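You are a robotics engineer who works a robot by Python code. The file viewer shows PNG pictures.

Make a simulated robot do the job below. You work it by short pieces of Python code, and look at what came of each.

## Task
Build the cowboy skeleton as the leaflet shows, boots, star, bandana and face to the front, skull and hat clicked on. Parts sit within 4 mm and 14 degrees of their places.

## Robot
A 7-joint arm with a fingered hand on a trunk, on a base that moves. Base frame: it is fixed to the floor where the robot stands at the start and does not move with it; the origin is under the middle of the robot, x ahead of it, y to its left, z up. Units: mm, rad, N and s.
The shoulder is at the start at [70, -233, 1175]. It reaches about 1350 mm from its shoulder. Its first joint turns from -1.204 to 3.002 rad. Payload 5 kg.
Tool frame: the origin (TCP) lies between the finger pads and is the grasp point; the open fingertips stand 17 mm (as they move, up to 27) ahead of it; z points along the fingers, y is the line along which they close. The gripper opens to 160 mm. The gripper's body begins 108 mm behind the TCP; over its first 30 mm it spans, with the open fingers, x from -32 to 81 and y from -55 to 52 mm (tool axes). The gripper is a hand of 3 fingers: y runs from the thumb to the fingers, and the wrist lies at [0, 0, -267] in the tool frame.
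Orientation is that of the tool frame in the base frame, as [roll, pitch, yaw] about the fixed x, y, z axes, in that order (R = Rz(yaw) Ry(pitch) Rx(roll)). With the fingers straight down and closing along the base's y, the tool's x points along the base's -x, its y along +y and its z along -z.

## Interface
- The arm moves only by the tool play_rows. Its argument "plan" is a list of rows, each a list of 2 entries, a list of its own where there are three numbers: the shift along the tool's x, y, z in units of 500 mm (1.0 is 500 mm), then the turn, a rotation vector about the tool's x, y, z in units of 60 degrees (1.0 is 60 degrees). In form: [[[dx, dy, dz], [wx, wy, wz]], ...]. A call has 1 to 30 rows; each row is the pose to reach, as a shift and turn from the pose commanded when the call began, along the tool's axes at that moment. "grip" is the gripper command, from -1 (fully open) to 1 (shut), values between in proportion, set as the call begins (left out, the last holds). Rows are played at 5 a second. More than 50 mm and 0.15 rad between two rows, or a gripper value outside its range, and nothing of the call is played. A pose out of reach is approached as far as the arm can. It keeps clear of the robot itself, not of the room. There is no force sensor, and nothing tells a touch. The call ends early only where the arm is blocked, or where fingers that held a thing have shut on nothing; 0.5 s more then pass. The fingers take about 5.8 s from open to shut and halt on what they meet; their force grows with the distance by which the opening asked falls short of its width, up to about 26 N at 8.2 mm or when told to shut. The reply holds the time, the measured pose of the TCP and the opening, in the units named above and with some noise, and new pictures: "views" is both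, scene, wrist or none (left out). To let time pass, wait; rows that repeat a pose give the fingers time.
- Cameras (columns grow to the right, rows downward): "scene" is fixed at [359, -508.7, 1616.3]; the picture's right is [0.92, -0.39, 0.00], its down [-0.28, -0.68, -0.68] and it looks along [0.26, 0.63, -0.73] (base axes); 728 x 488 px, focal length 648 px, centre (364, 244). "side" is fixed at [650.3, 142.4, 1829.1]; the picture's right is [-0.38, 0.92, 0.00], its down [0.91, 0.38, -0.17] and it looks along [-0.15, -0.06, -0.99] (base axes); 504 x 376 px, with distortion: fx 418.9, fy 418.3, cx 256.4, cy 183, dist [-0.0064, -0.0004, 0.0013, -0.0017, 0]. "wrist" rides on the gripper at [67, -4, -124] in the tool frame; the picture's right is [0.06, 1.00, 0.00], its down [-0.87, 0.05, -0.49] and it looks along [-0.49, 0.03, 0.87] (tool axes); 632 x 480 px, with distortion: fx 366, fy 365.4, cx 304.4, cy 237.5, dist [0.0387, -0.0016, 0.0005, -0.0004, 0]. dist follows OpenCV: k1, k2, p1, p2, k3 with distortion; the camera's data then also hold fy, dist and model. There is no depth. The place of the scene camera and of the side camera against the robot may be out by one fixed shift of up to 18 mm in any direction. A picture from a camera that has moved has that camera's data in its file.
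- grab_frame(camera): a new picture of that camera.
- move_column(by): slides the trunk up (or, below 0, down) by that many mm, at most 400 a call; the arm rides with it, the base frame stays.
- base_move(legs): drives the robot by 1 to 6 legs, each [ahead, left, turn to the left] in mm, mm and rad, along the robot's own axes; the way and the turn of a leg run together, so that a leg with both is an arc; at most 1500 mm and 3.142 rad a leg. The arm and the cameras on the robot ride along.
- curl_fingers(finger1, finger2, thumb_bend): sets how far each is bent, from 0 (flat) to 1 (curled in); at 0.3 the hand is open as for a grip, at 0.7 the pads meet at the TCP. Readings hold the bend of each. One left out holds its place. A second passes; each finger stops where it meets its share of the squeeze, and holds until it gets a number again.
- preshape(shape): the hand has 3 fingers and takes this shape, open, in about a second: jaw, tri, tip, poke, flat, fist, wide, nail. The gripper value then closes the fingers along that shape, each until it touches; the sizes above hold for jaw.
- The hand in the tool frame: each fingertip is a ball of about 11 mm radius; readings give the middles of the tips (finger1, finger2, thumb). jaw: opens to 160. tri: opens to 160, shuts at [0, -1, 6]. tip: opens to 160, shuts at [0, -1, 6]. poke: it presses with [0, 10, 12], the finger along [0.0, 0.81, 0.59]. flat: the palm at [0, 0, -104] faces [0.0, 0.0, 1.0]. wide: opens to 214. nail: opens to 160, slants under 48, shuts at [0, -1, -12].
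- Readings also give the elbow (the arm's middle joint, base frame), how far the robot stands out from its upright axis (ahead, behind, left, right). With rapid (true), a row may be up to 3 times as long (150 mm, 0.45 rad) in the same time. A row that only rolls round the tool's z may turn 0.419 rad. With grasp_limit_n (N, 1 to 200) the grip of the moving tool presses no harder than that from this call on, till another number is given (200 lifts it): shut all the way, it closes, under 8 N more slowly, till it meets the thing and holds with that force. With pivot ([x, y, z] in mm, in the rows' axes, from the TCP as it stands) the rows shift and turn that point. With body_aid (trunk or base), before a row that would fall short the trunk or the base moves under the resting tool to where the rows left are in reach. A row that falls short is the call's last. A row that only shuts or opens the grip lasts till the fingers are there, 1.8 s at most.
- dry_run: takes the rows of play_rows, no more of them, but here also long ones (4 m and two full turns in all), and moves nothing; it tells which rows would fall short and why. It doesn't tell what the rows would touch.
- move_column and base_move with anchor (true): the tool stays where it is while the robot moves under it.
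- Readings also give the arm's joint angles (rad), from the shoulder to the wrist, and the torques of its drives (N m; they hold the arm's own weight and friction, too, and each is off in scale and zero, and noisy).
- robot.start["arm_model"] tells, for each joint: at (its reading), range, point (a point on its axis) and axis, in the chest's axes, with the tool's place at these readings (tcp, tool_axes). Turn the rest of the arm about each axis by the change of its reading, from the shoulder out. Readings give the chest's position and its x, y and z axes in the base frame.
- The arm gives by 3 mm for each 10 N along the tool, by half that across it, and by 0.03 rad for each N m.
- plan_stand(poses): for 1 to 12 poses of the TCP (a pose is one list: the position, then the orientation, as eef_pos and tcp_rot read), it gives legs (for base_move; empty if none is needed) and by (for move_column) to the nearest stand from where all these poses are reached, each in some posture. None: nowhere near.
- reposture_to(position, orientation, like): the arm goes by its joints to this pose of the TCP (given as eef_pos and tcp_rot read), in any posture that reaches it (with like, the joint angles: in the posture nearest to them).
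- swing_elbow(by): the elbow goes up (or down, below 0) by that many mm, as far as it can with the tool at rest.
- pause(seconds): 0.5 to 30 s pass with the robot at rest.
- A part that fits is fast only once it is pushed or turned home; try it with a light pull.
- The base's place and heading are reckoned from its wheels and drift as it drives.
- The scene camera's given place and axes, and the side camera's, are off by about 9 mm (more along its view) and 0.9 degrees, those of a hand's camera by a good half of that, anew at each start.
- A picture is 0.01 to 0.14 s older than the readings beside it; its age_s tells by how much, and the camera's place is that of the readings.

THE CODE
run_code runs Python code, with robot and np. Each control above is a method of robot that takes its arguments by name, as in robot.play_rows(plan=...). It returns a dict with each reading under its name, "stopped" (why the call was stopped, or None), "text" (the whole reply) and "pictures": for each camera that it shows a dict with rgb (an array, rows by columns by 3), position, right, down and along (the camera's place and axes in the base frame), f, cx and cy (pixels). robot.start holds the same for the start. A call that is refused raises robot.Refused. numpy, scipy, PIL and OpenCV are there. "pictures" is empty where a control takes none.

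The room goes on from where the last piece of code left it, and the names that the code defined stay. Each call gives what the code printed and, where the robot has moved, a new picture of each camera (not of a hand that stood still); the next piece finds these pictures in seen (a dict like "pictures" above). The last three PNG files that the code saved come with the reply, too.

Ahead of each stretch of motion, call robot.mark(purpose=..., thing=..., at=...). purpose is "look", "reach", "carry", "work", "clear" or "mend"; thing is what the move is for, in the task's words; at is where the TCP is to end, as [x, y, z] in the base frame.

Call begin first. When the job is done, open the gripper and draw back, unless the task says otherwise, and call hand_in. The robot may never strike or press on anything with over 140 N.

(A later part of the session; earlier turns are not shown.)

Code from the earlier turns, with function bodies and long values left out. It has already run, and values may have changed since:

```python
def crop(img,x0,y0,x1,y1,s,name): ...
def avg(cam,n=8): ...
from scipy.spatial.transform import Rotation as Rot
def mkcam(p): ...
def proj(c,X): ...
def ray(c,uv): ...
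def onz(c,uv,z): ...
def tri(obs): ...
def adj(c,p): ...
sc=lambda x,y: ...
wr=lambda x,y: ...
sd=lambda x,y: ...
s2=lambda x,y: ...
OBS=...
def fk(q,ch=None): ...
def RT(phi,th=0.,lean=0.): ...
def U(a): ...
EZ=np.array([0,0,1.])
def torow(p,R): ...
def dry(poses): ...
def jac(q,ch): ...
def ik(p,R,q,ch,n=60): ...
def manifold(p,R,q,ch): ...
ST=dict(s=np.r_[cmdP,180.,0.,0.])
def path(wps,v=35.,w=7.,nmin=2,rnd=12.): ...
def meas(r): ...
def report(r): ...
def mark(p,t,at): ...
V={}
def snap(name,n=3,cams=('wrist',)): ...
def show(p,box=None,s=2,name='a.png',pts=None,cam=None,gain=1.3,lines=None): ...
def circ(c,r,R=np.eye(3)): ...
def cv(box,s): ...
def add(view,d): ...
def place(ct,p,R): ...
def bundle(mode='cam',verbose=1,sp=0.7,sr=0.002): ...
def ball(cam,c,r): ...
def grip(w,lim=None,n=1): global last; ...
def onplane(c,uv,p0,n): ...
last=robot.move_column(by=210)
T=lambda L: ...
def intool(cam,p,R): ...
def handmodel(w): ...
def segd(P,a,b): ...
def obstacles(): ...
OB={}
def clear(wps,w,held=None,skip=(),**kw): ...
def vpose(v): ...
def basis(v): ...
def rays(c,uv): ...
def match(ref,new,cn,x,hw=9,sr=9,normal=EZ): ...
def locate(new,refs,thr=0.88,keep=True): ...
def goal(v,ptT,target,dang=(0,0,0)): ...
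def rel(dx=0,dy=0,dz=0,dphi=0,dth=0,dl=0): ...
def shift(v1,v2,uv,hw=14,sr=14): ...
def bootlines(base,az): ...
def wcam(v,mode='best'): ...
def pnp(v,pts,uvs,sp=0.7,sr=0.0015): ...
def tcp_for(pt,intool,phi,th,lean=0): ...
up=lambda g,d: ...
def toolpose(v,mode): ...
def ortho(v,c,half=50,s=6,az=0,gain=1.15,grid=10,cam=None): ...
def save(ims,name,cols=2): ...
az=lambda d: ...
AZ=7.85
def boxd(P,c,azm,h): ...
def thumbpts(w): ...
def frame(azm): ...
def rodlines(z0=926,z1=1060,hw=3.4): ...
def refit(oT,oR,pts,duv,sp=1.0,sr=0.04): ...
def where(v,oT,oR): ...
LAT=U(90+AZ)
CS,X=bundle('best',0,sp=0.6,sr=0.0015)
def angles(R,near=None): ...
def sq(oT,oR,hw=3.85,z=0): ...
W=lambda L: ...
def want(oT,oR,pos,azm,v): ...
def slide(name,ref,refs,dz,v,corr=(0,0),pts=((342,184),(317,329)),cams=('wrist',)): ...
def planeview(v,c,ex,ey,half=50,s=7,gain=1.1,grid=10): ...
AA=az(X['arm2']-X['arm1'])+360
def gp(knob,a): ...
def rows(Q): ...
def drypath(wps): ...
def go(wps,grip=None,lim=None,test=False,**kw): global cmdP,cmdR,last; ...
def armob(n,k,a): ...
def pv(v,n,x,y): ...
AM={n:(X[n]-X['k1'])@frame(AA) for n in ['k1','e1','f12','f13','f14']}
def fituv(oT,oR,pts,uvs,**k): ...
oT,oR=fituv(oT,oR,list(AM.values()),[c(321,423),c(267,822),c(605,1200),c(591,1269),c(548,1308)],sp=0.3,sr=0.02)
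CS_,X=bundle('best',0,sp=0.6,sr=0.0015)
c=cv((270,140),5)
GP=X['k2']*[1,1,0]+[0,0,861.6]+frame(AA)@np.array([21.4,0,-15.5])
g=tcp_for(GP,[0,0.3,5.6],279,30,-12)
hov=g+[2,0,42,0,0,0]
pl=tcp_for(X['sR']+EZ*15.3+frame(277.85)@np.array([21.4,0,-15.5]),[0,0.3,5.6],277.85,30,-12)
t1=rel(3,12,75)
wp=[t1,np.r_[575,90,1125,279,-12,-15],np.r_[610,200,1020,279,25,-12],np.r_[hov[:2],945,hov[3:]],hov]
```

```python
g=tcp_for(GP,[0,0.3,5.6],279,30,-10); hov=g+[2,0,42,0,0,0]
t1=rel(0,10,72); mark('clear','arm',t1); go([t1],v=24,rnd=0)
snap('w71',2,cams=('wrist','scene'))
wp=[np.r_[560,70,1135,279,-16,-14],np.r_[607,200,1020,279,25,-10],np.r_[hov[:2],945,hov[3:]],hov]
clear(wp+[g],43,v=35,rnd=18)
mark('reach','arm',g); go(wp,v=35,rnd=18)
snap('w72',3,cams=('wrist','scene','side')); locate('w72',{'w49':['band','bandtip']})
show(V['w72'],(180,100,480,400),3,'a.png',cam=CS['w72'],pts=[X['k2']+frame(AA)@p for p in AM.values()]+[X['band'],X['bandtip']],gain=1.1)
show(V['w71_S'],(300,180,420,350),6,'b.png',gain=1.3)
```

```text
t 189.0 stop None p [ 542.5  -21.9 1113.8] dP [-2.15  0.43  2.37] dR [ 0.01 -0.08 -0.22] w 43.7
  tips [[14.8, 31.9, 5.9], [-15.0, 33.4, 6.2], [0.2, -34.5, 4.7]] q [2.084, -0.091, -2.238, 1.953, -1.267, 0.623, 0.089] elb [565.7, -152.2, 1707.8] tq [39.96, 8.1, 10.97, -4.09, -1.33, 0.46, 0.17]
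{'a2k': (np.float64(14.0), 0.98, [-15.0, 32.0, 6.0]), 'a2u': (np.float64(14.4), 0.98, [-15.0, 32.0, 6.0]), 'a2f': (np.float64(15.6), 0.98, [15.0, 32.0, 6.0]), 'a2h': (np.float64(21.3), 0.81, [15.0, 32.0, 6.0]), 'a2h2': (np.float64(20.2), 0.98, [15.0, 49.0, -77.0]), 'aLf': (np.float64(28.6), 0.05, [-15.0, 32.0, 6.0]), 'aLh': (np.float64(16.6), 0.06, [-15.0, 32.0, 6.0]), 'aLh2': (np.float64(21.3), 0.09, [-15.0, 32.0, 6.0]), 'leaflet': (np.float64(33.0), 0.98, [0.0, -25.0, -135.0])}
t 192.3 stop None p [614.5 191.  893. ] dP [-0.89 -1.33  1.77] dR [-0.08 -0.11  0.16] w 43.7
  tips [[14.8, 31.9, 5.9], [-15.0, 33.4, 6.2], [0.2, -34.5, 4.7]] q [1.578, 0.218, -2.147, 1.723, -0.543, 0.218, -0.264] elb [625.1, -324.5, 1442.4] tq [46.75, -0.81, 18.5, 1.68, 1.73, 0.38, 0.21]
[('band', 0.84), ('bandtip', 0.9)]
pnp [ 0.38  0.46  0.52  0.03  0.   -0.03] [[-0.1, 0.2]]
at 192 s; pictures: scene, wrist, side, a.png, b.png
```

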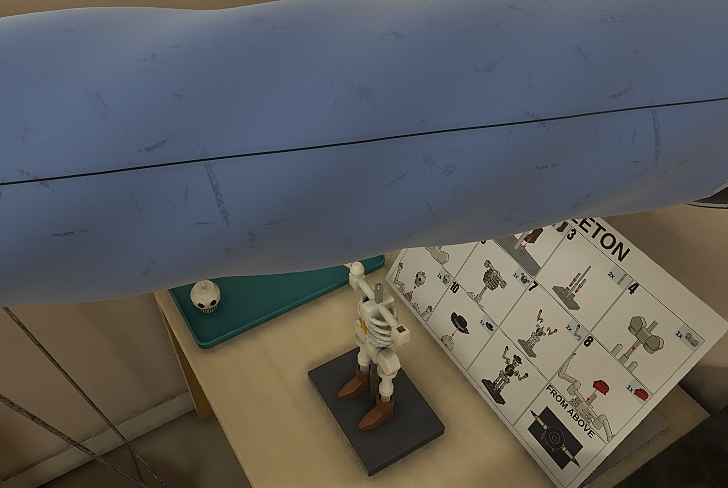

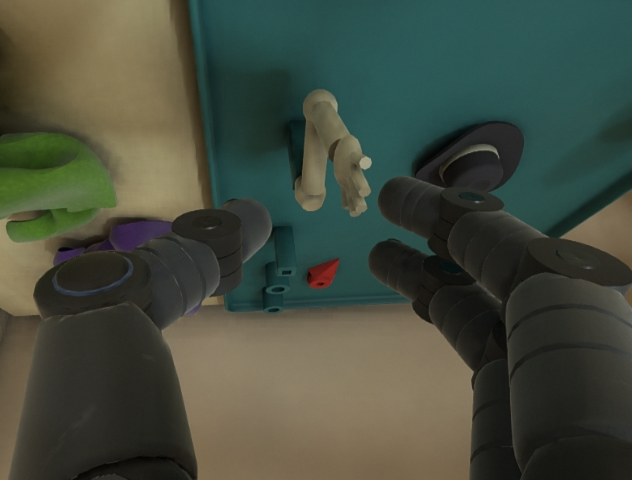

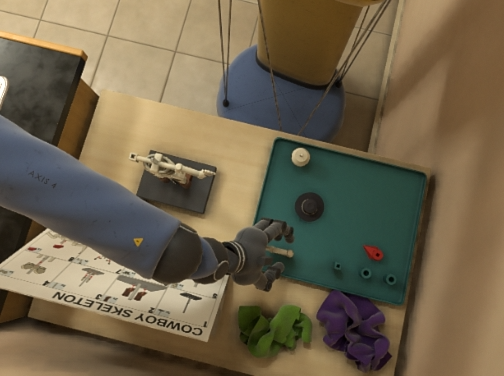

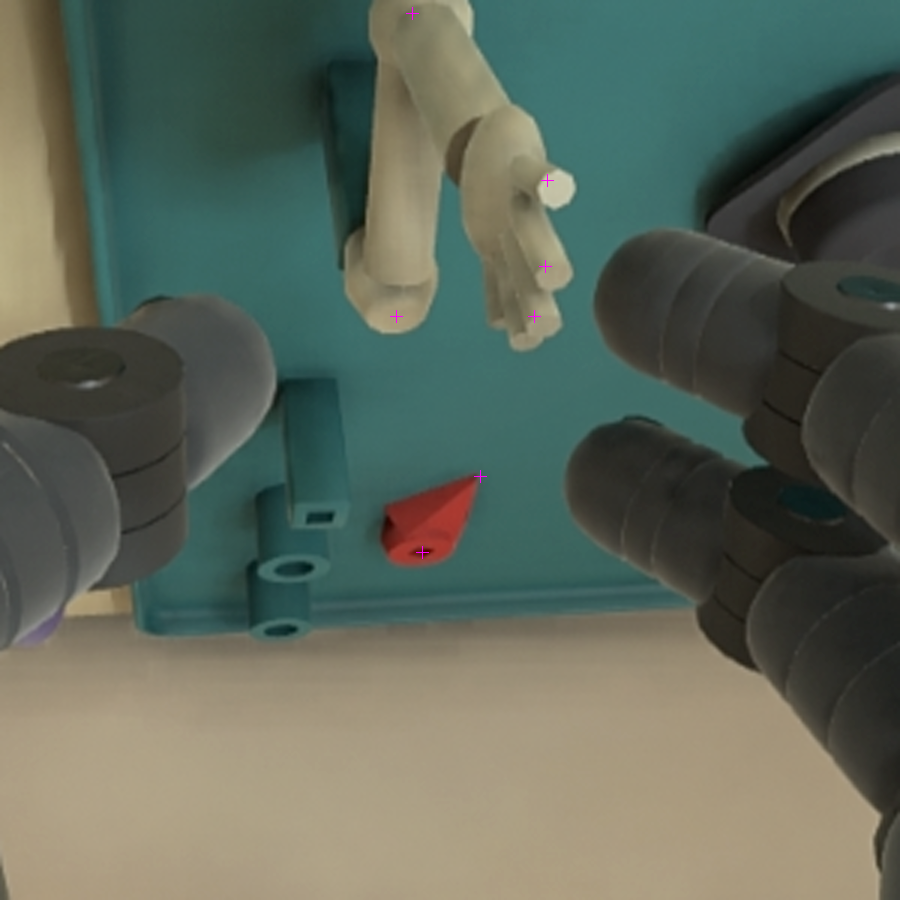

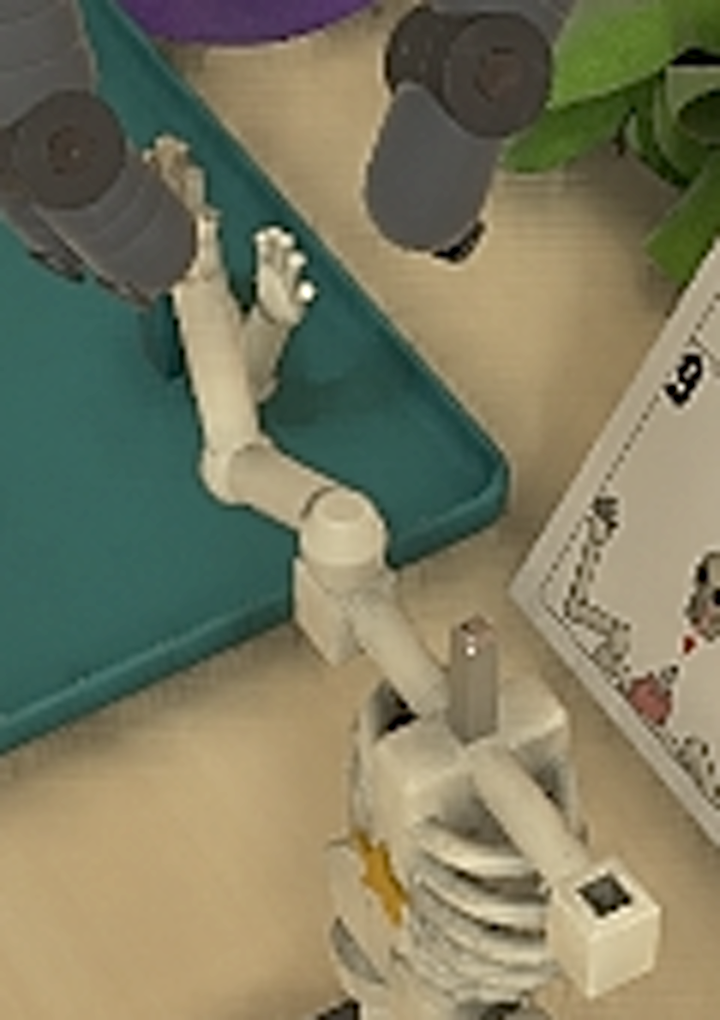

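```python
c=cv((180,100),3); add('w72',{'k2':c(397,317),'e2':c(421,19),'f24':c(556,188),'f23':c(553,275),'f22':c(543,324),'hold1':c(320,517),'band':c(423,552)})
c=cv((270,140),5); add('w64',{'hold1':c(143,247)})
add('w61',{'k2':(325.5,415.5)})
CS_,X=bundle('best',0,sp=0.6,sr=0.0015); CS.update(CS_)
for n in ['k2','e2','f22','f23','f24']: print(n,X[n],(X[n]-X['k2'])@frame(AA),[(k,(proj(CS[k],X[n])[0]-uv).round(1).tolist()) for k,uv in OBS[n].items()])
print((X['hold1']-X['k1'])@frame(AA),X['k1'],{n:(X[n]-X['k1'])@frame(AA) for n in AM})
A_=np.array(list(AM.values()));B_=np.array([X[n] for n in ['k2','e2','f22','f23','f24']])
Ra=Rot.align_vectors(B_-B_.mean(0),A_-A_.mean(0))[0].as_matrix(); Ka=B_.mean(0)-Ra@A_.mean(0)
print(Ka,az(Ra[:,0]),np.degrees(Ra[:2,2]),(Ka+A_@Ra.T-B_).round(1))
GP=Ka+Ra@np.array([21.4,0.4,-15.5])
g=goal('w72',np.array([0,0.2,5.6]),GP,(-1,0,0)); print(g)
if np.abs(g[:3]-[613.5,192.4,849.2]).max()<3:
    go([g],v=14,rnd=0)
    snap('w73',3); locate('w73',{'w72':['band','bandtip','hold1']})
    show(V['w73'],(200,140,460,440),3,'a.png',cam=CS['w73'],pts=list(Ka+A_@Ra.T)+[GP],gain=1.2)
    pp,RR=vpose('w73'); print((GP-pp)@RR)
```

```text
best cost 87.10908435721961
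k2 [608.52 215.8  860.14] [0. 0. 0.] [('S', [0.3, 0.2]), ('w10', [0.3, -0.1]), ('w9', [0.7, 0.4]), ('w62', [-0.0, 0.1]), ('w72', [0.1, -0.3]), ('w61', [0.6, 0.1])]
e2 [614.74 175.15 833.73] [ 41.12  -0.2  -26.4 ] [('S', [0.0, 0.0]), ('w72', [-0.0, 0.0])]
f22 [617.88 154.95 904.81] [61.57 -0.25 44.67] [('S', [0.0, 0.7]), ('w72', [-0.0, 0.1])]
f23 [618.84 149.47 902.57] [67.13 -0.16 42.44] [('S', [0.1, 0.7]), ('w72', [-0.0, 0.1])]
f24 [619.55 144.18 895.6 ] [72.46 -0.28 35.46] [('S', [0.0, 0.2]), ('w72', [-0.0, 0.0])]
[ -1.25   0.96 -17.26] [590.25 329.13 861.76] {'k1': array([0., 0., 0.]), 'e1': array([ 41.35,   0.9 , -27.39]), 'f12': array([61.72,  0.29, 43.49]), 'f13': array([67.2 ,  0.25, 41.18]), 'f14': array([72.66,  0.27, 34.37])}
[608.48 215.76 860.68] -81.87187922631746 [0.78 0.52] [[-0.  -0.   0.5]
 [ 0.1 -0.4 -0.2]
 [ 0.1  0.2 -0.2]
 [-0.1  0.2 -0.2]
 [-0.1  0.   0. ]]
[612.99 192.03 847.99 278.    30.   -10.  ]
t 194.0 stop None p [612.1 192.  850.7] dP [-0.89 -0.03  2.71] dR [-0.09 -0.01  0.13] w 43.7
  tips [[14.8, 31.9, 5.9], [-15.0, 33.4, 6.2], [0.2, -34.5, 4.7]] q [1.525, 0.208, -2.166, 1.684, -0.518, 0.194, -0.283] elb [624.2, -320.6, 1411.0] tq [46.6, -1.95, 17.18, 1.82, 1.57, 0.62, 0.2]
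[('band', 0.99), ('bandtip', 0.85), ('hold1', 0.71)]
pnp [ 0.43  0.39  0.77  0.04  0.01 -0.03] [[-0.1, 0.3]]
[0.87 0.17 6.2 ]
at 194 s; pictures: scene, wrist, side, a.png
```

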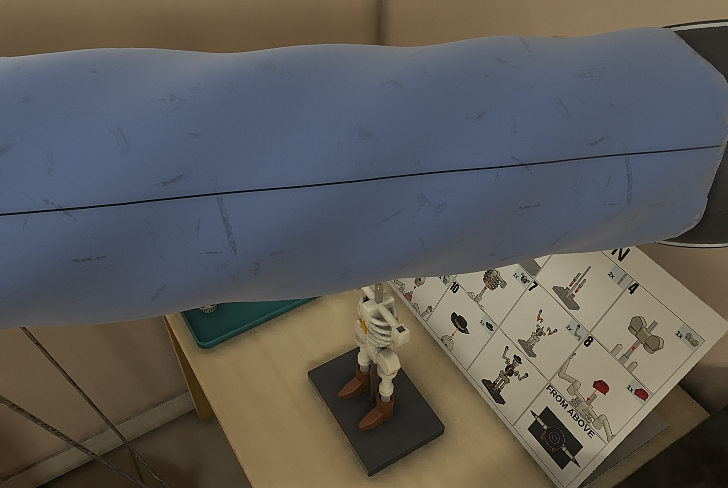

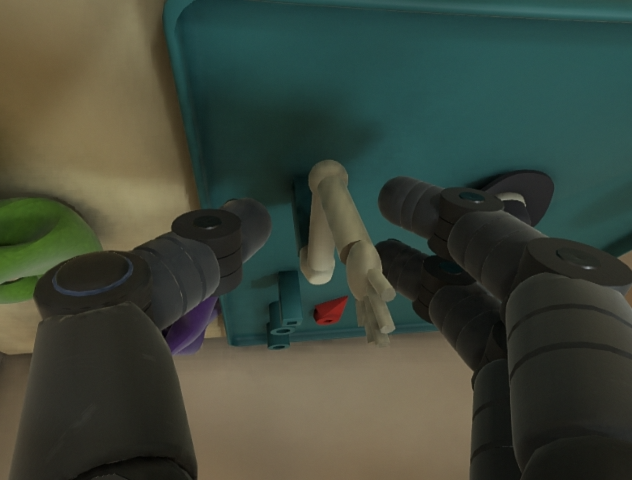

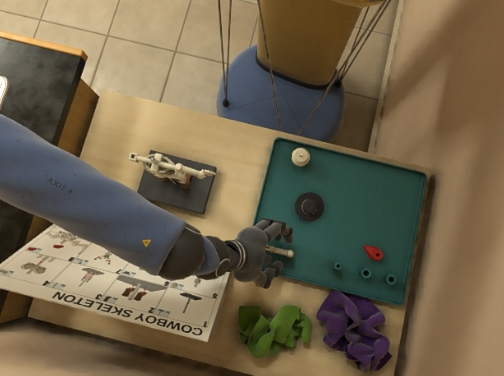

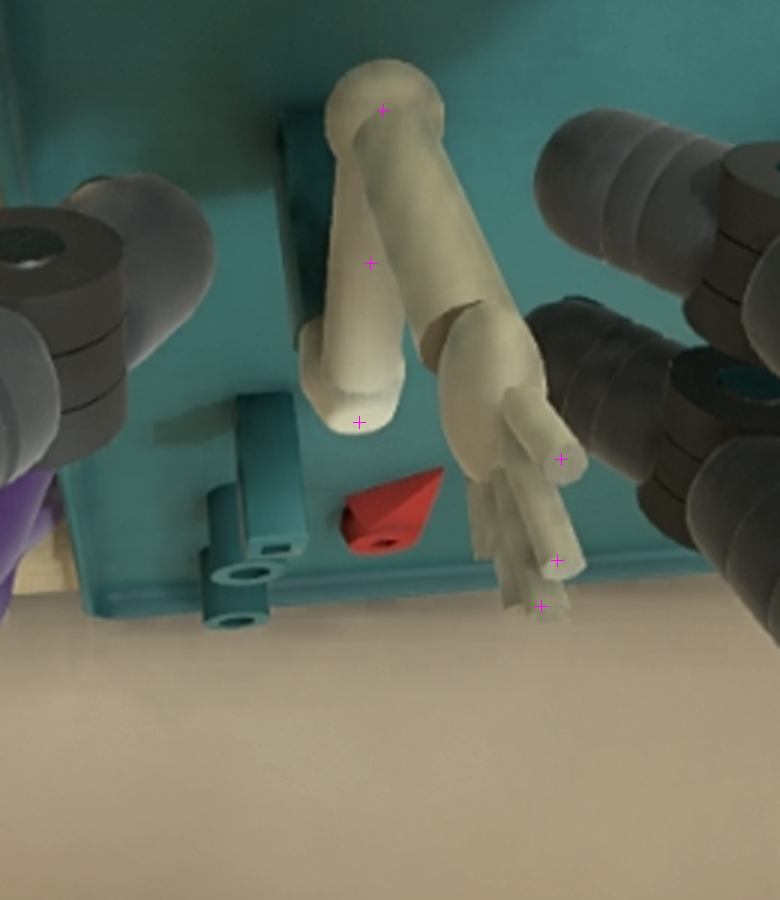

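```python
c=cv((200,140),3); add('w73',{'k2':c(360,420),'e2':c(385,118),'f24':c(564,466),'f23':c(563,567),'hold1':c(277,549)})
CS_,X=bundle('best',0,sp=0.6,sr=0.0015); CS.update(CS_)
B_=np.array([X[n] for n in ['k2','e2','f22','f23','f24']])
Ra=Rot.align_vectors(B_-B_.mean(0),A_-A_.mean(0))[0].as_matrix(); Ka=B_.mean(0)-Ra@A_.mean(0)
print(Ka,az(Ra[:,0]),np.degrees(Ra[:2,2]),(Ka+A_@Ra.T-B_).round(1))
pp,RR=vpose('w73'); oT=(Ka-pp)@RR; oR=RR.T@Ra; print(oT+oR@[21.4,.4,-15.5])
grip(0,7,n=2)
snap('w74',3)
PT=[(320,278),(328,170),(388,295)]
print([shift('w73','w74',q,hw=9) for q in PT+[(330,315)]])
if 5<last['grip_width']<11:
    mark('carry','arm',pl); go([rel(dz=8),rel(dz=38)],v=9,rnd=0)
    snap('w75',3,cams=('wrist','side')); locate('w75',{'w72':['band','bandtip','hold1']})
    print([shift('w74','w75',q,hw=9) for q in PT])
    show(V['w75'],(270,110,420,360),5,'b.png',cam=CS['T'],pts=oT+A_@oR.T,gain=1.2)
show(V['w74'],(270,110,420,360),5,'a.png',cam=CS['T'],pts=oT+A_@oR.T,gain=1.2)
```

```text
best cost 89.99360060464511
[608.46 215.47 860.87] -81.7437429715436 [0.57 0.65] [[-0.  -0.3  0.7]
 [ 0.1 -0.3 -0.6]
 [ 0.1  0.2  0. ]
 [-0.   0.2 -0. ]
 [-0.2  0.2 -0.1]]
[0.74 0.4  5.76]
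t 195.9 stop None p [612.  192.1 850.2] dP [-0.99  0.07  2.21] dR [-0.09 -0.01  0.13] w 8.3
  tips [[15.0, 14.6, 5.9], [-15.3, 14.8, 6.2], [0.2, -15.5, 5.7]] q [1.525, 0.208, -2.166, 1.684, -0.518, 0.194, -0.283] elb [623.1, -316.8, 1406.6] tq [47.38, -0.45, 17.18, 1.71, 1.62, 0.31, 0.25]
  bend [0.68, 0.68, 0.68]
[(array([-0.25,  2.  ]), 0.97), (array([-1.,  2.]), 0.9), (array([5., 3.]), 0.9), (array([-0.25,  1.  ]), 0.99)]
t 197.7 stop None p [612.8 191.5 887.6] dP [-0.19 -0.53  1.61] dR [-0.15 -0.02  0.07] w 8.4
  tips [[15.0, 14.6, 5.9], [-15.3, 14.8, 6.2], [0.2, -15.5, 5.7]] q [1.569, 0.22, -2.149, 1.728, -0.536, 0.202, -0.25] elb [624.9, -326.6, 1437.6] tq [46.46, -0.79, 17.75, 1.36, 1.7, 0.5, 0.09]
[('band', 0.43), ('bandtip', 0.33), ('hold1', 0.77)]
[(array([-0.5,  0. ]), 0.91), (array([-1.  , -0.25]), 0.93), (array([-4.  , -1.25]), 0.93)]
at 198 s; pictures: scene, wrist, side, b.png, a.png
```

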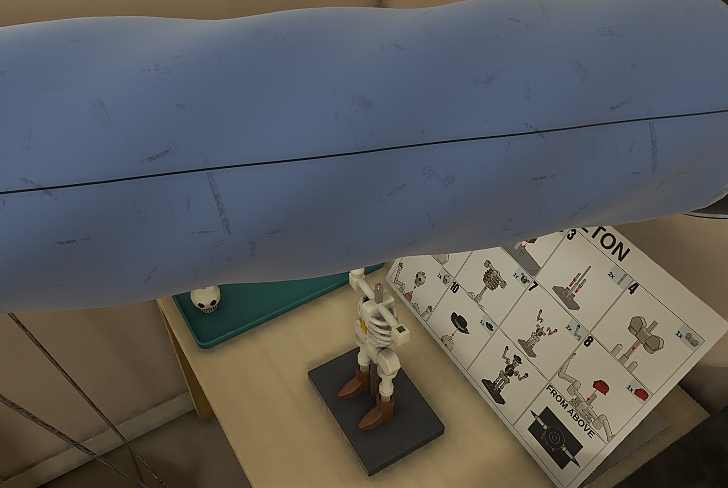

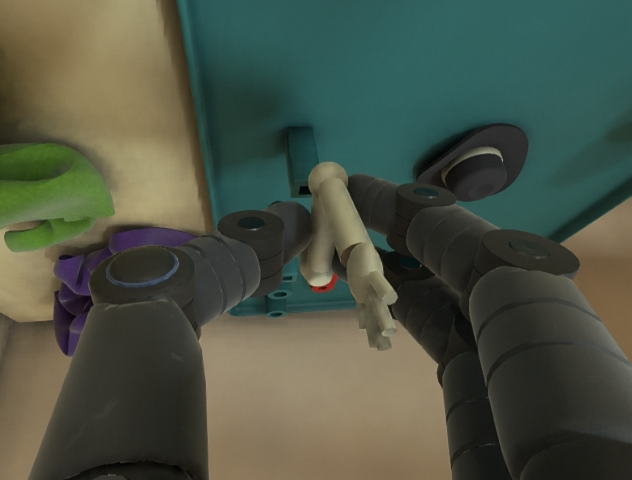

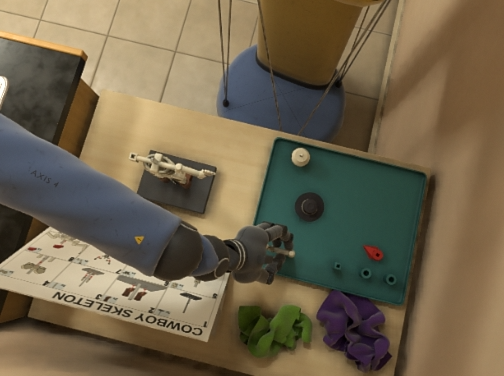

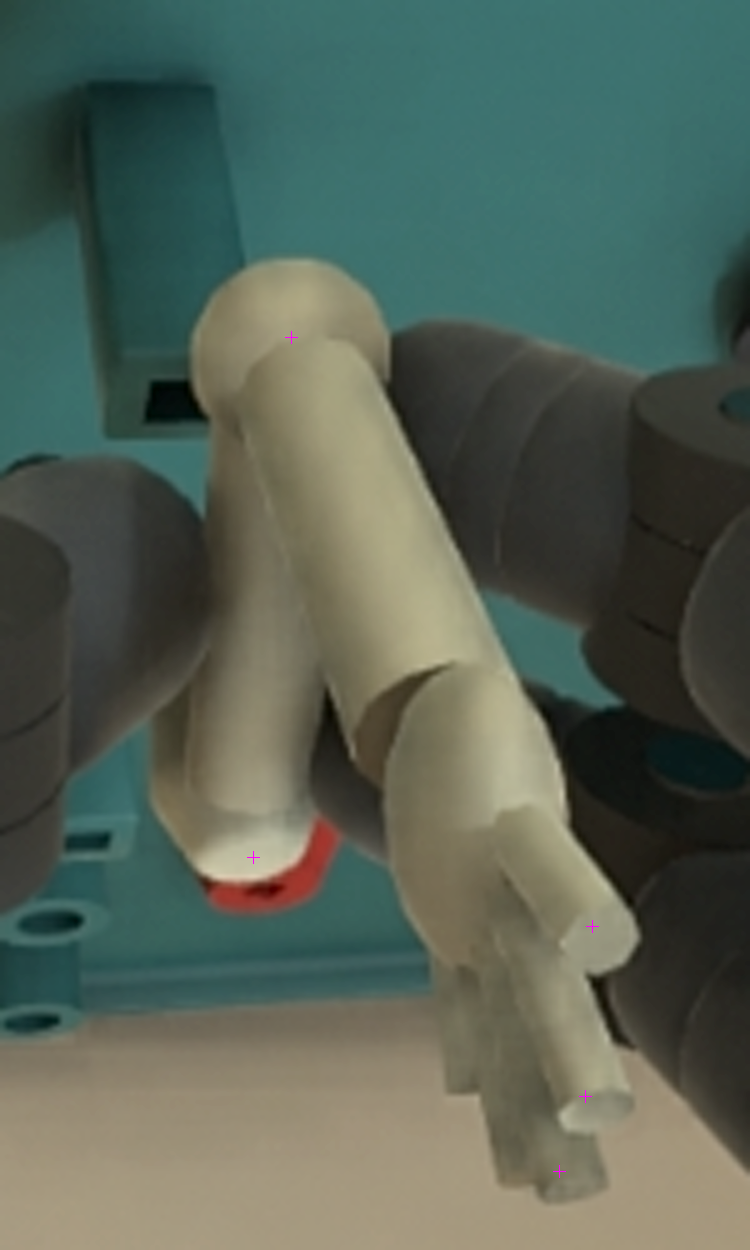

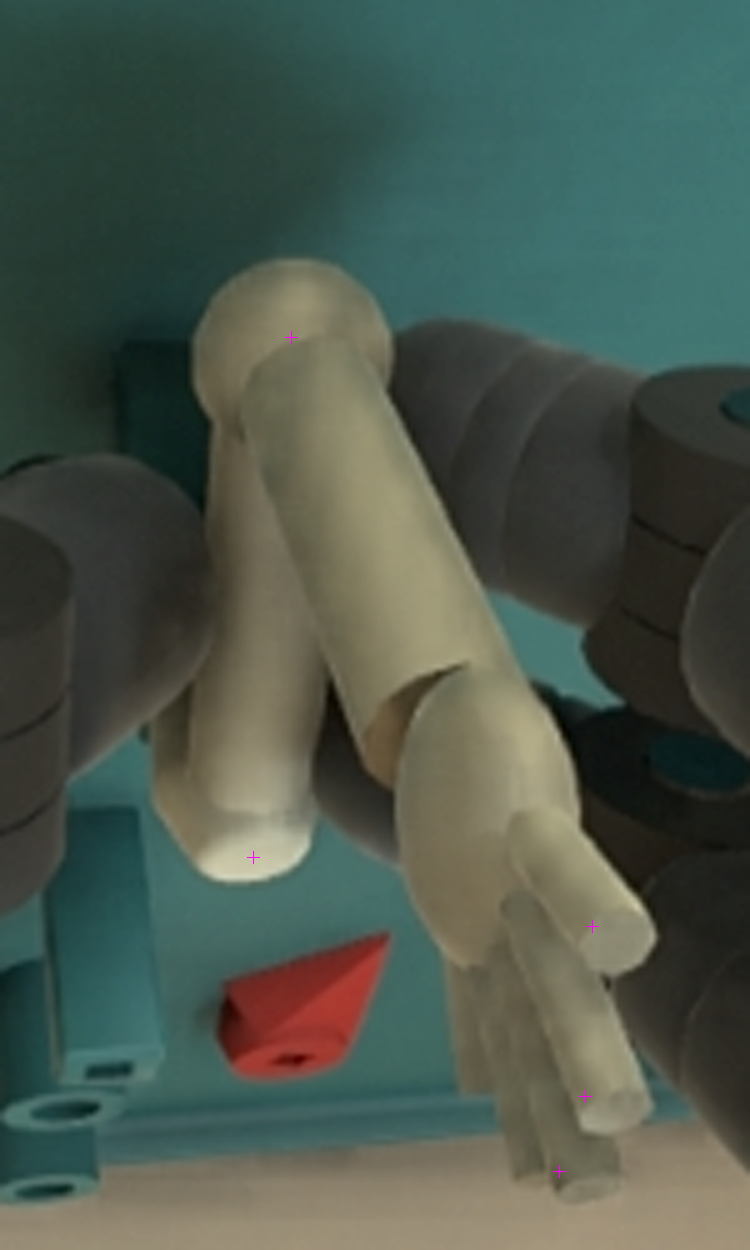

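```python
c=cv((270,110),5)
oT,oR=fituv(oT,oR,A_,[c(251,861),c(290,351),c(572,1190),c(597,1111),c(600,937)],sp=0.5,sr=0.02)
pnp('w75',[X['hold1'],X['band']],[c(88,841),c(264,889)])
k=where('w75',oT,oR)
print([((onz(CS['w75'],c(*q),X['hold1'][2]+.5)-Ka)@frame(278.6)).round(1).tolist() for q in [(151,381),(144,421)]])
Rfix=Rot.from_rotvec([0.012,0.028,0]).as_matrix(); AU=A_@Rfix; oR=oR@Rfix
where('w75',oT,oR)
pl=want(oT,oR,X['sR']+EZ*15.3,277.85,'w75'); print(pl); hov=up(pl,42)+[-3,0,0,0,0,0]
wp=[rel(-3,-3,80),np.r_[597,85,1120,pl[3:]],np.r_[580,-50,1135,pl[3:]],up(hov,30)+[0,15,0,0,0,0],hov]
held=np.array([np.r_[oT+oR@np.array(p),r] for p,r in [((0,0,-8),9),((0,0,-31),5),((41,0,-27),7),((70,0,38),8)]])
for k in list(OB):
    if k.startswith('a2'): OB.pop(k)
clear(wp,8,held=held,v=35,rnd=20)
print(drypath(wp+[pl]))
```

```text
refit [-0.72  0.03 -0.34  0.57  0.01 -0.17] [ 0.3  0.8 -0.2 -0.8 -0.4 -1.  -0.1 -0.   0.5  0.9]
pnp [0.16 0.18 0.56 0.04 0.02 0.01] [[-0.2, -0.0], [0.3, 0.2]]
obj [608.12 215.64 898.75] az -81.94 up [-0.01  0.64]
[[3.0, 3.8, -16.0], [-4.0, 3.7, -16.0]]
obj [608.12 215.64 898.75] az -81.93 up [-0.47 -1.05]
[ 564.49 -170.76 1040.16  277.44   29.02  -10.7 ]
{'rod': (np.float64(19.5), 0.83, [-11.0, -4.0, 30.0]), 'collar': (np.float64(20.1), 0.99, [-11.0, -4.0, 30.0]), 'shR': (np.float64(19.1), 0.99, [-11.0, -4.0, 30.0]), 'aLf': (np.float64(39.3), 0.57, [15.0, 15.0, 6.0]), 'aLh': (np.float64(27.9), 0.57, [15.0, 15.0, 6.0]), 'aLh2': (np.float64(34.7), 0.56, [15.0, 15.0, 6.0])}
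16 every row is in reach
True
at 198 s; pictures: scene, wrist, side
```

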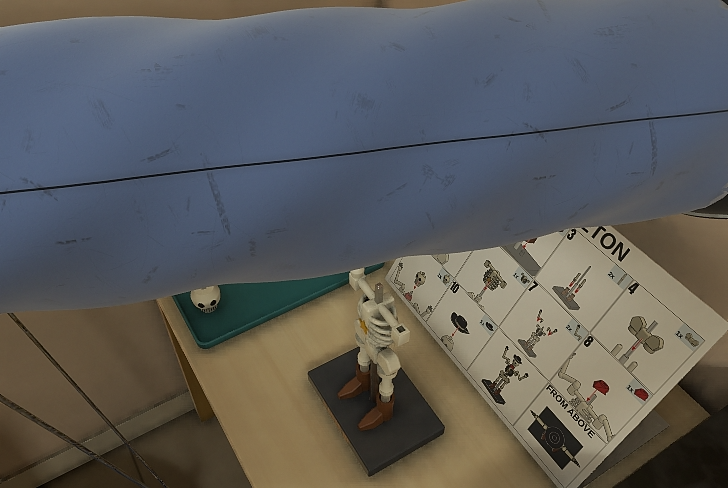

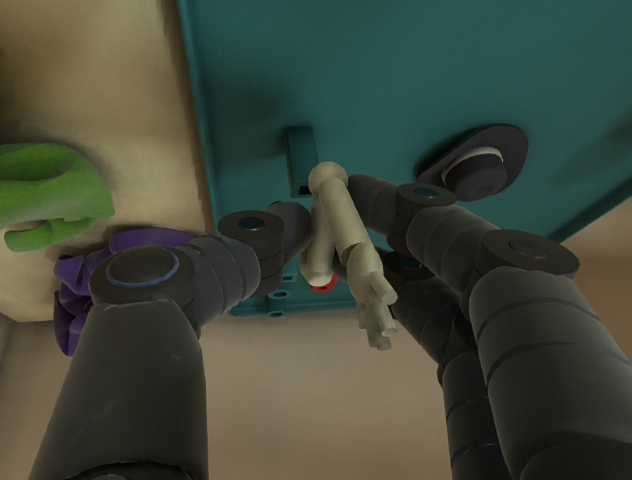

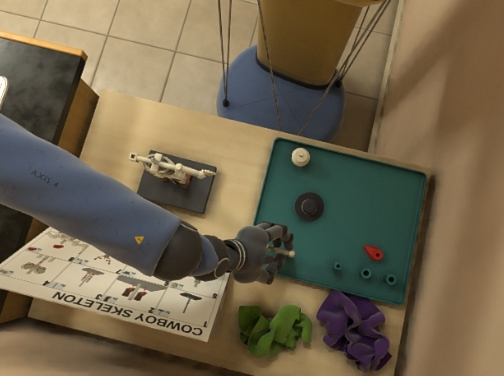

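```python
mark('carry','arm',pl); go(wp,v=35,rnd=20)
snap('w76',3,cams=('wrist','scene','side')); locate('w76',{'w33':['c2','c4','c1']})
print(where('w76',oT,oR)-X['sR']); pp,RR=vpose('w76'); print([shift('w75','w76',q,hw=7) for q in [(320,275),(328,175),(370,275)]])
show(V['w76'],(270,110,420,360),5,'a.png',gain=1.05,cam=CS['w76'],lines=[sq(X['sR'],frame(AZ))],pts=W(oT+AU@oR.T))
show(V['w76_S'],(360,250,470,370),8,'b.png',gain=1.3,cam=CS['S'],lines=[sq(X['sR'],frame(AZ)),W(sq(oT,oR,2,-35))],pts=W(oT+AU@oR.T))
```

```text
t 201.8 stop None p [ 559.2 -172.  1084.4] dP [-2.29 -1.24  2.24] dR [-0.08 -0.12 -0.29] w 8.4
  tips [[15.0, 14.6, 5.9], [-15.3, 14.8, 6.2], [0.2, -15.5, 5.7]] q [1.895, 0.935, -2.131, 2.159, -0.871, 0.403, -0.503] elb [415.3, -668.6, 1550.2] tq [34.29, -9.26, 17.26, -0.89, 1.31, 0.47, 0.2]
[('c2', 0.95), ('c4', 0.0), ('c1', 0.99)]
pnp [ 0.18 -0.37 -0.21 -0.04  0.   -0.02] [[-0.1, -0.4], [0.1, 0.2]]
obj [ 556.25 -147.74 1094.03] az -82.54 up [-0.12  0.  ]
[-3.56 -0.8  56.79]
[(array([0.25, 0.75]), 0.89), (array([-9.25,  8.75]), 0.82), (array([0.25, 0.  ]), 0.99)]
at 202 s; pictures: scene, wrist, side, a.png, b.png
```

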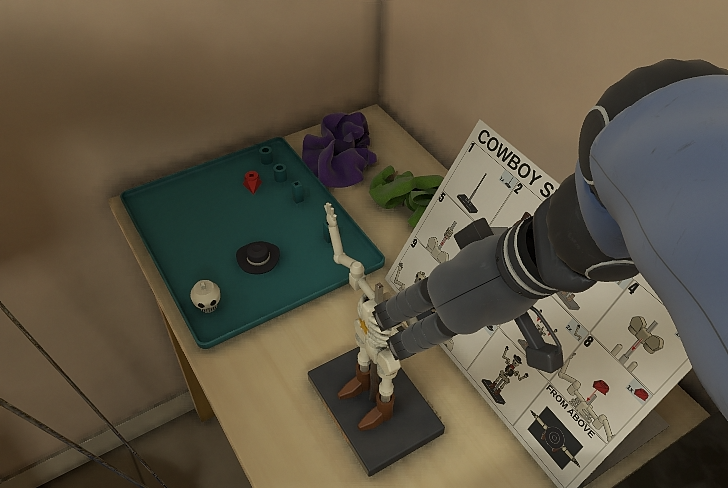

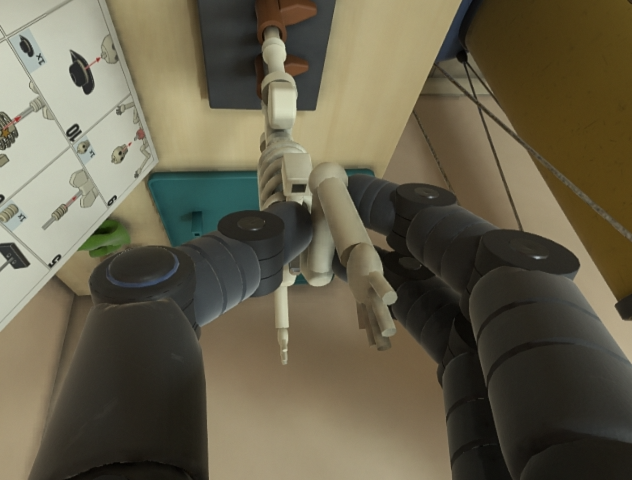

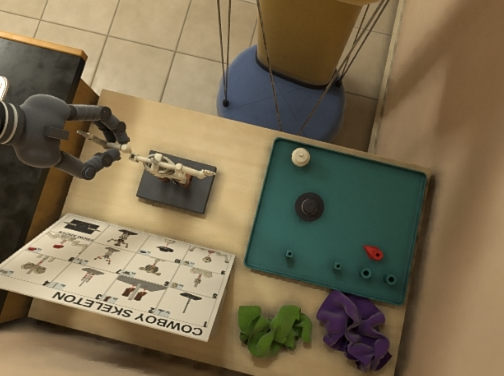

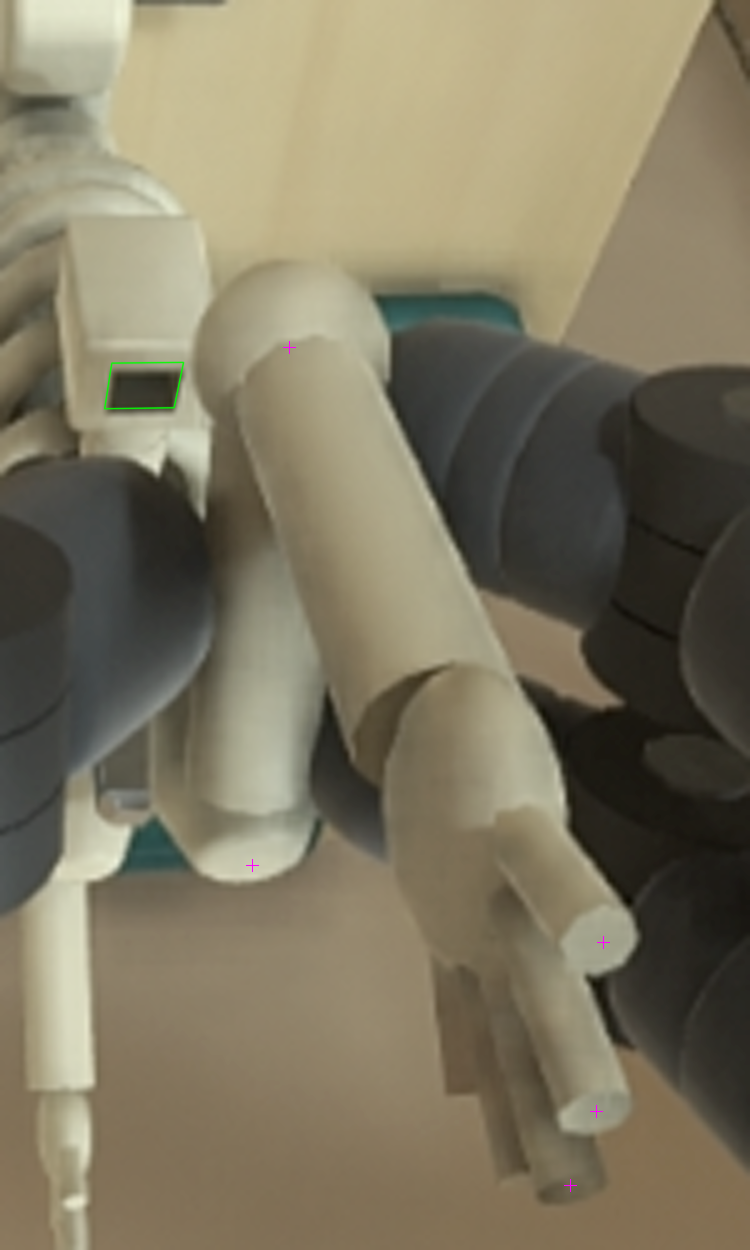

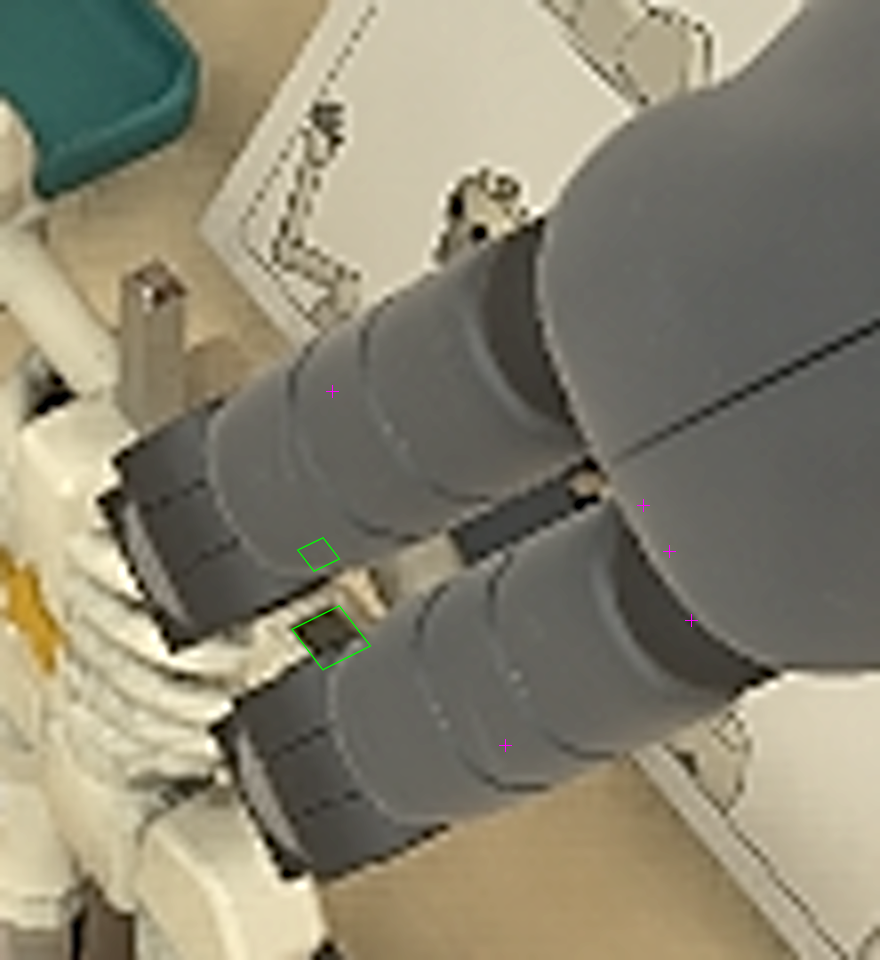

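```python
SRn=X['sR']+[-0.1,0.3,0.3]
t=want(oT,oR,SRn+EZ*38,277.85,'w76'); print(t-ST['s'])
go([t],v=7,rnd=0)
snap('w77',5,cams=('wrist','scene','side')); locate('w77',{'w76':['c2','c1']},keep=False)
print(where('w77',oT,oR)-SRn); pp,RR=vpose('w77')
show(V['w77'],(270,140,380,330),6,'a.png',gain=1.05,cam=CS['w77'],lines=[sq(SRn,frame(AZ)),W(sq(oT,oR,2,-35))])
show(V['w77_S'],(370,290,440,360),10,'b.png',gain=1.3,cam=CS['S'],lines=[sq(SRn,frame(AZ)),W(sq(oT,oR,2,-35))],pts=W(oT+AU@oR.T))
show(V['w77_D'],(100,130,170,185),14,'c.png',gain=1.0,cam=CS['D'],lines=[sq(SRn,frame(AZ)),W(circ(oT-oR[:,2]*8,8,oR))],pts=[X['rod']])
```

```text
[  3.6    1.14 -18.51   0.33   0.02  -0.13]
t 203.2 stop None p [ 562.5 -169.  1066.5] dP [-2.59  0.62  2.84] dR [-0.09 -0.14 -0.06] w 8.4
  tips [[15.0, 14.6, 5.9], [-15.3, 14.8, 6.2], [0.2, -15.5, 5.7]] q [1.866, 0.922, -2.136, 2.138, -0.859, 0.391, -0.529] elb [426.0, -661.5, 1544.8] tq [34.96, -8.25, 16.77, 0.14, 1.33, 0.59, 0.22]
[('c2', 1.0), ('c1', 1.0)]
pnp [ 0.24 -0.11 -0.17 -0.01 -0.02 -0.01] [[-0.0, -0.0], [-0.1, -0.0]]
obj [ 559.5  -145.7  1075.75] az -81.9 up [-0.04 -0.01]
[-0.2   0.94 38.22]
at 203 s; pictures: scene, wrist, side, a.png, b.png, c.png
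```

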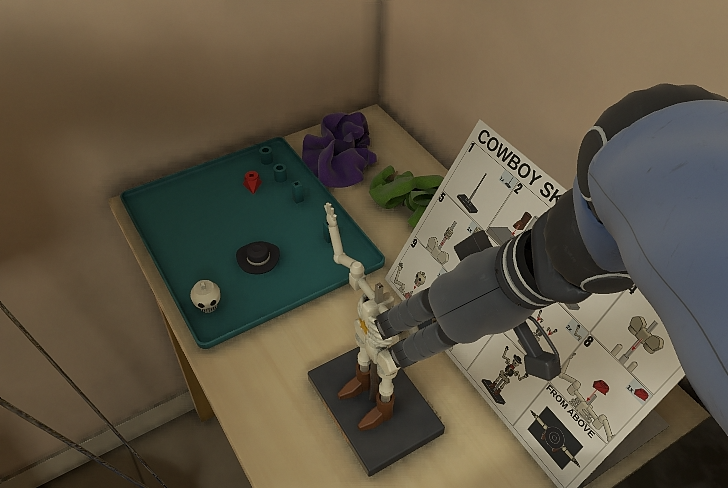

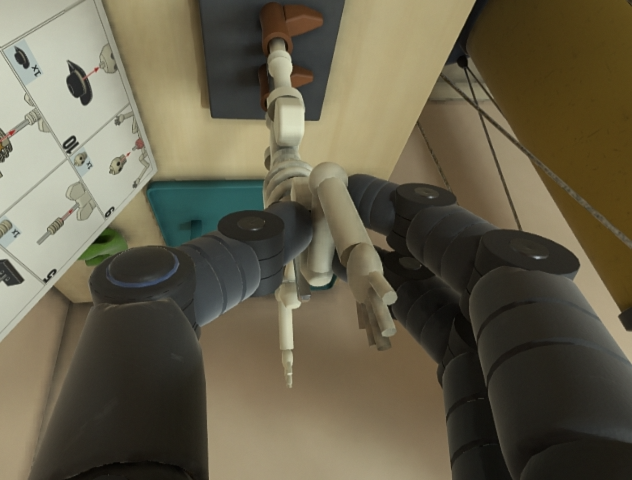

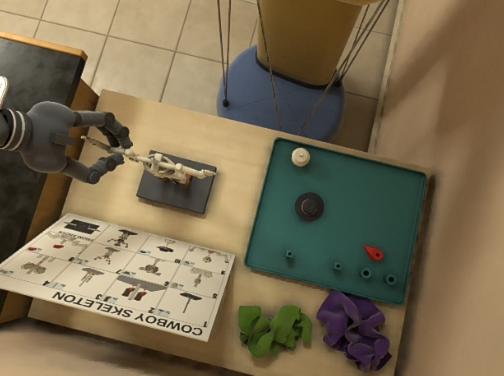

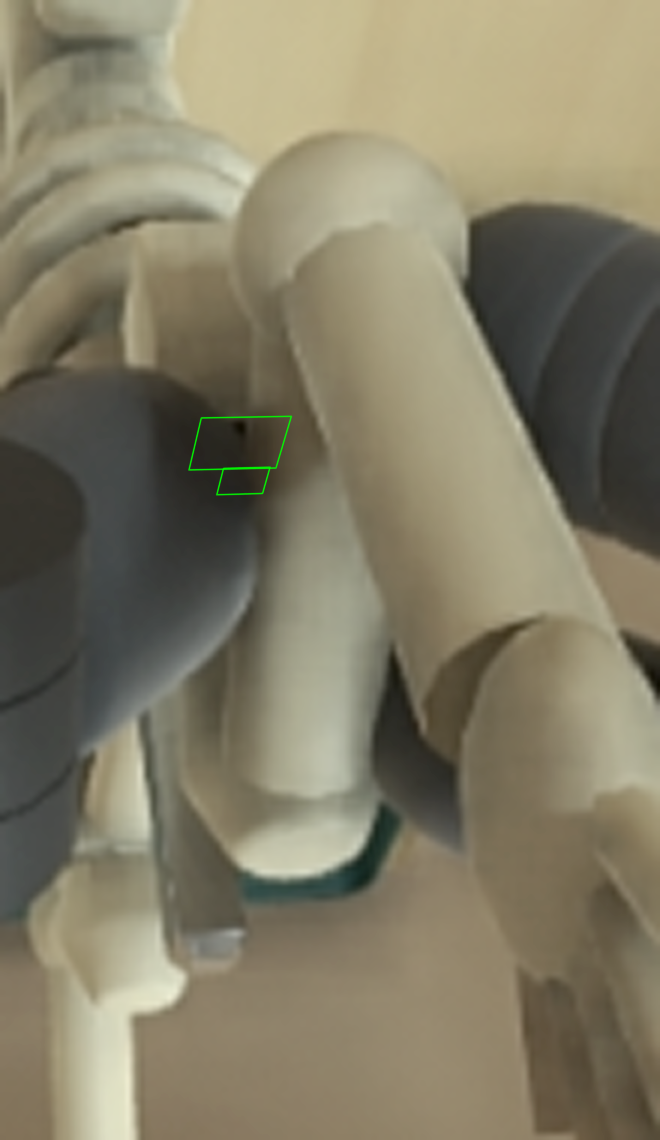

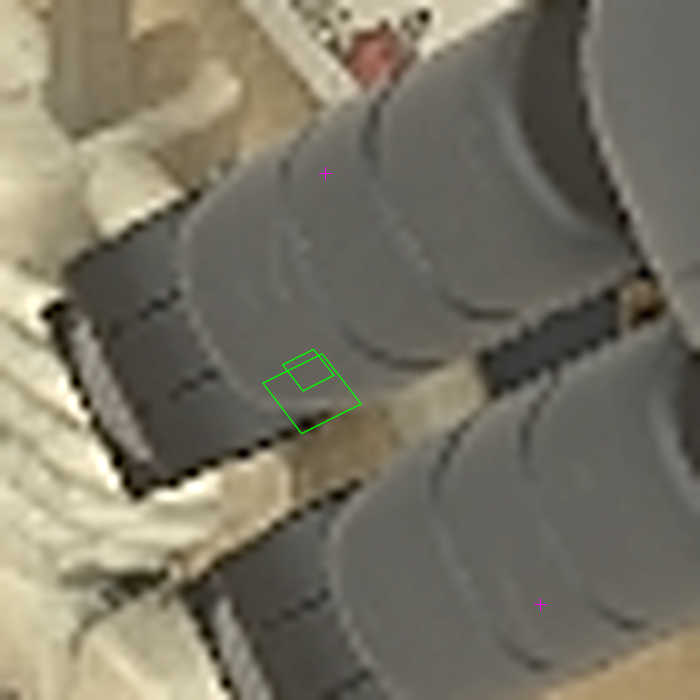

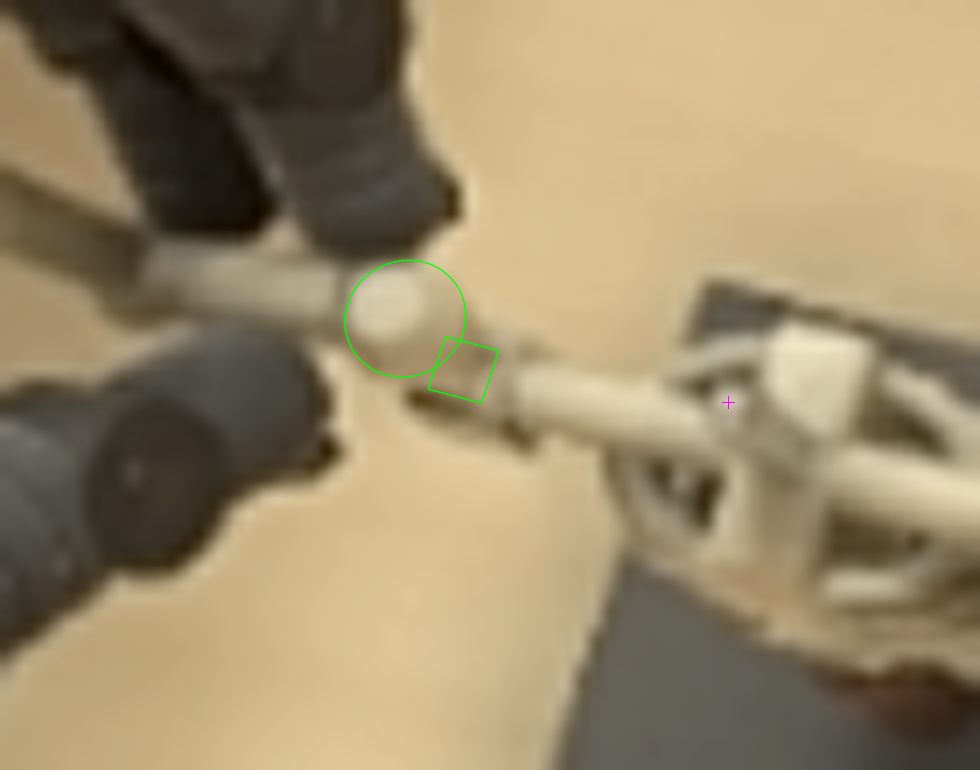

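```python
go([rel(0.2,-0.7,-2.5),rel(0.2,-0.7,-10)],v=2.5,rnd=0)
snap('w78',2); locate('w78',{'w77':['c2','c1']},keep=False)
e=where('w78',oT,oR)-SRn; sh=[shift('w77','w78',q,hw=7) for q in [(320,272),(350,250),(370,275)]]; print(e,sh)
if max(np.abs(s[0][1]) for s in sh)<2.1:
    go([rel(-e[0]*.5,-e[1]*.5,-(e[2]-15.0))],v=2.5,rnd=0)
    snap('w79',2,cams=('wrist','scene','side')); locate('w79',{'w78':['c2','c1']},keep=False)
    e=where('w79',oT,oR)-SRn; sh=[shift('w77','w79',q,hw=7) for q in [(320,272),(350,250),(370,275)]]; print(e,sh)
    show(V['w79'],(270,140,400,360),5,'a.png',gain=1.05,cam=CS['w79'],lines=[sq(SRn,frame(AZ),7.5)])
```

```text
t 205.0 stop None p [ 563.5 -170.8 1055.2] dP [-1.79 -0.48  1.54] dR [-0.21 -0.1  -0.14] w 8.4
  tips [[15.0, 14.6, 5.9], [-15.3, 14.8, 6.2], [0.2, -15.5, 5.7]] q [1.848, 0.922, -2.14, 2.131, -0.853, 0.379, -0.539] elb [426.1, -661.0, 1535.2] tq [34.6, -7.14, 16.37, 0.58, 1.37, 0.76, 0.09]
[('c2', 1.0), ('c1', 1.0)]
pnp [ 0.12  0.03  0.16  0.01 -0.01  0.01] [[-0.2, 0.2], [0.1, -0.1]]
obj [ 559.9  -146.79 1065.72] az -81.97 up [0.   0.09]
[ 0.2  -0.15 28.19] [(array([0., 0.]), 1.0), (array([0., 0.]), 1.0), (array([0., 0.]), 1.0)]
t 206.9 stop None p [ 563.  -171.4 1042.3] dP [-2.2  -1.15  1.83] dR [-0.04 -0.08 -0.2 ] w 8.4
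  tips [[15.0, 14.6, 5.9], [-15.3, 14.8, 6.2], [0.2, -15.5, 5.7]] q [1.827, 0.916, -2.143, 2.122, -0.845, 0.363, -0.552] elb [427.8, -659.0, 1533.8] tq [35.18, -6.84, 16.44, 0.58, 1.31, 0.67, 0.21]
[('c2', 1.0), ('c1', 1.0)]
pnp [ 0.24 -0.11 -0.18 -0.01 -0.02 -0.01] [[-0.0, -0.0], [-0.1, -0.0]]
obj [ 559.8  -147.34 1052.43] az -82.04 up [ 0.02 -0.06]
[ 0.09 -0.71 14.9 ] [(array([-0.25,  0.25]), 0.99), (array([ 0.5 , -0.75]), 0.99), (array([ 1., -1.]), 0.99)]
at 207 s; pictures: scene, wrist, side, a.png
```

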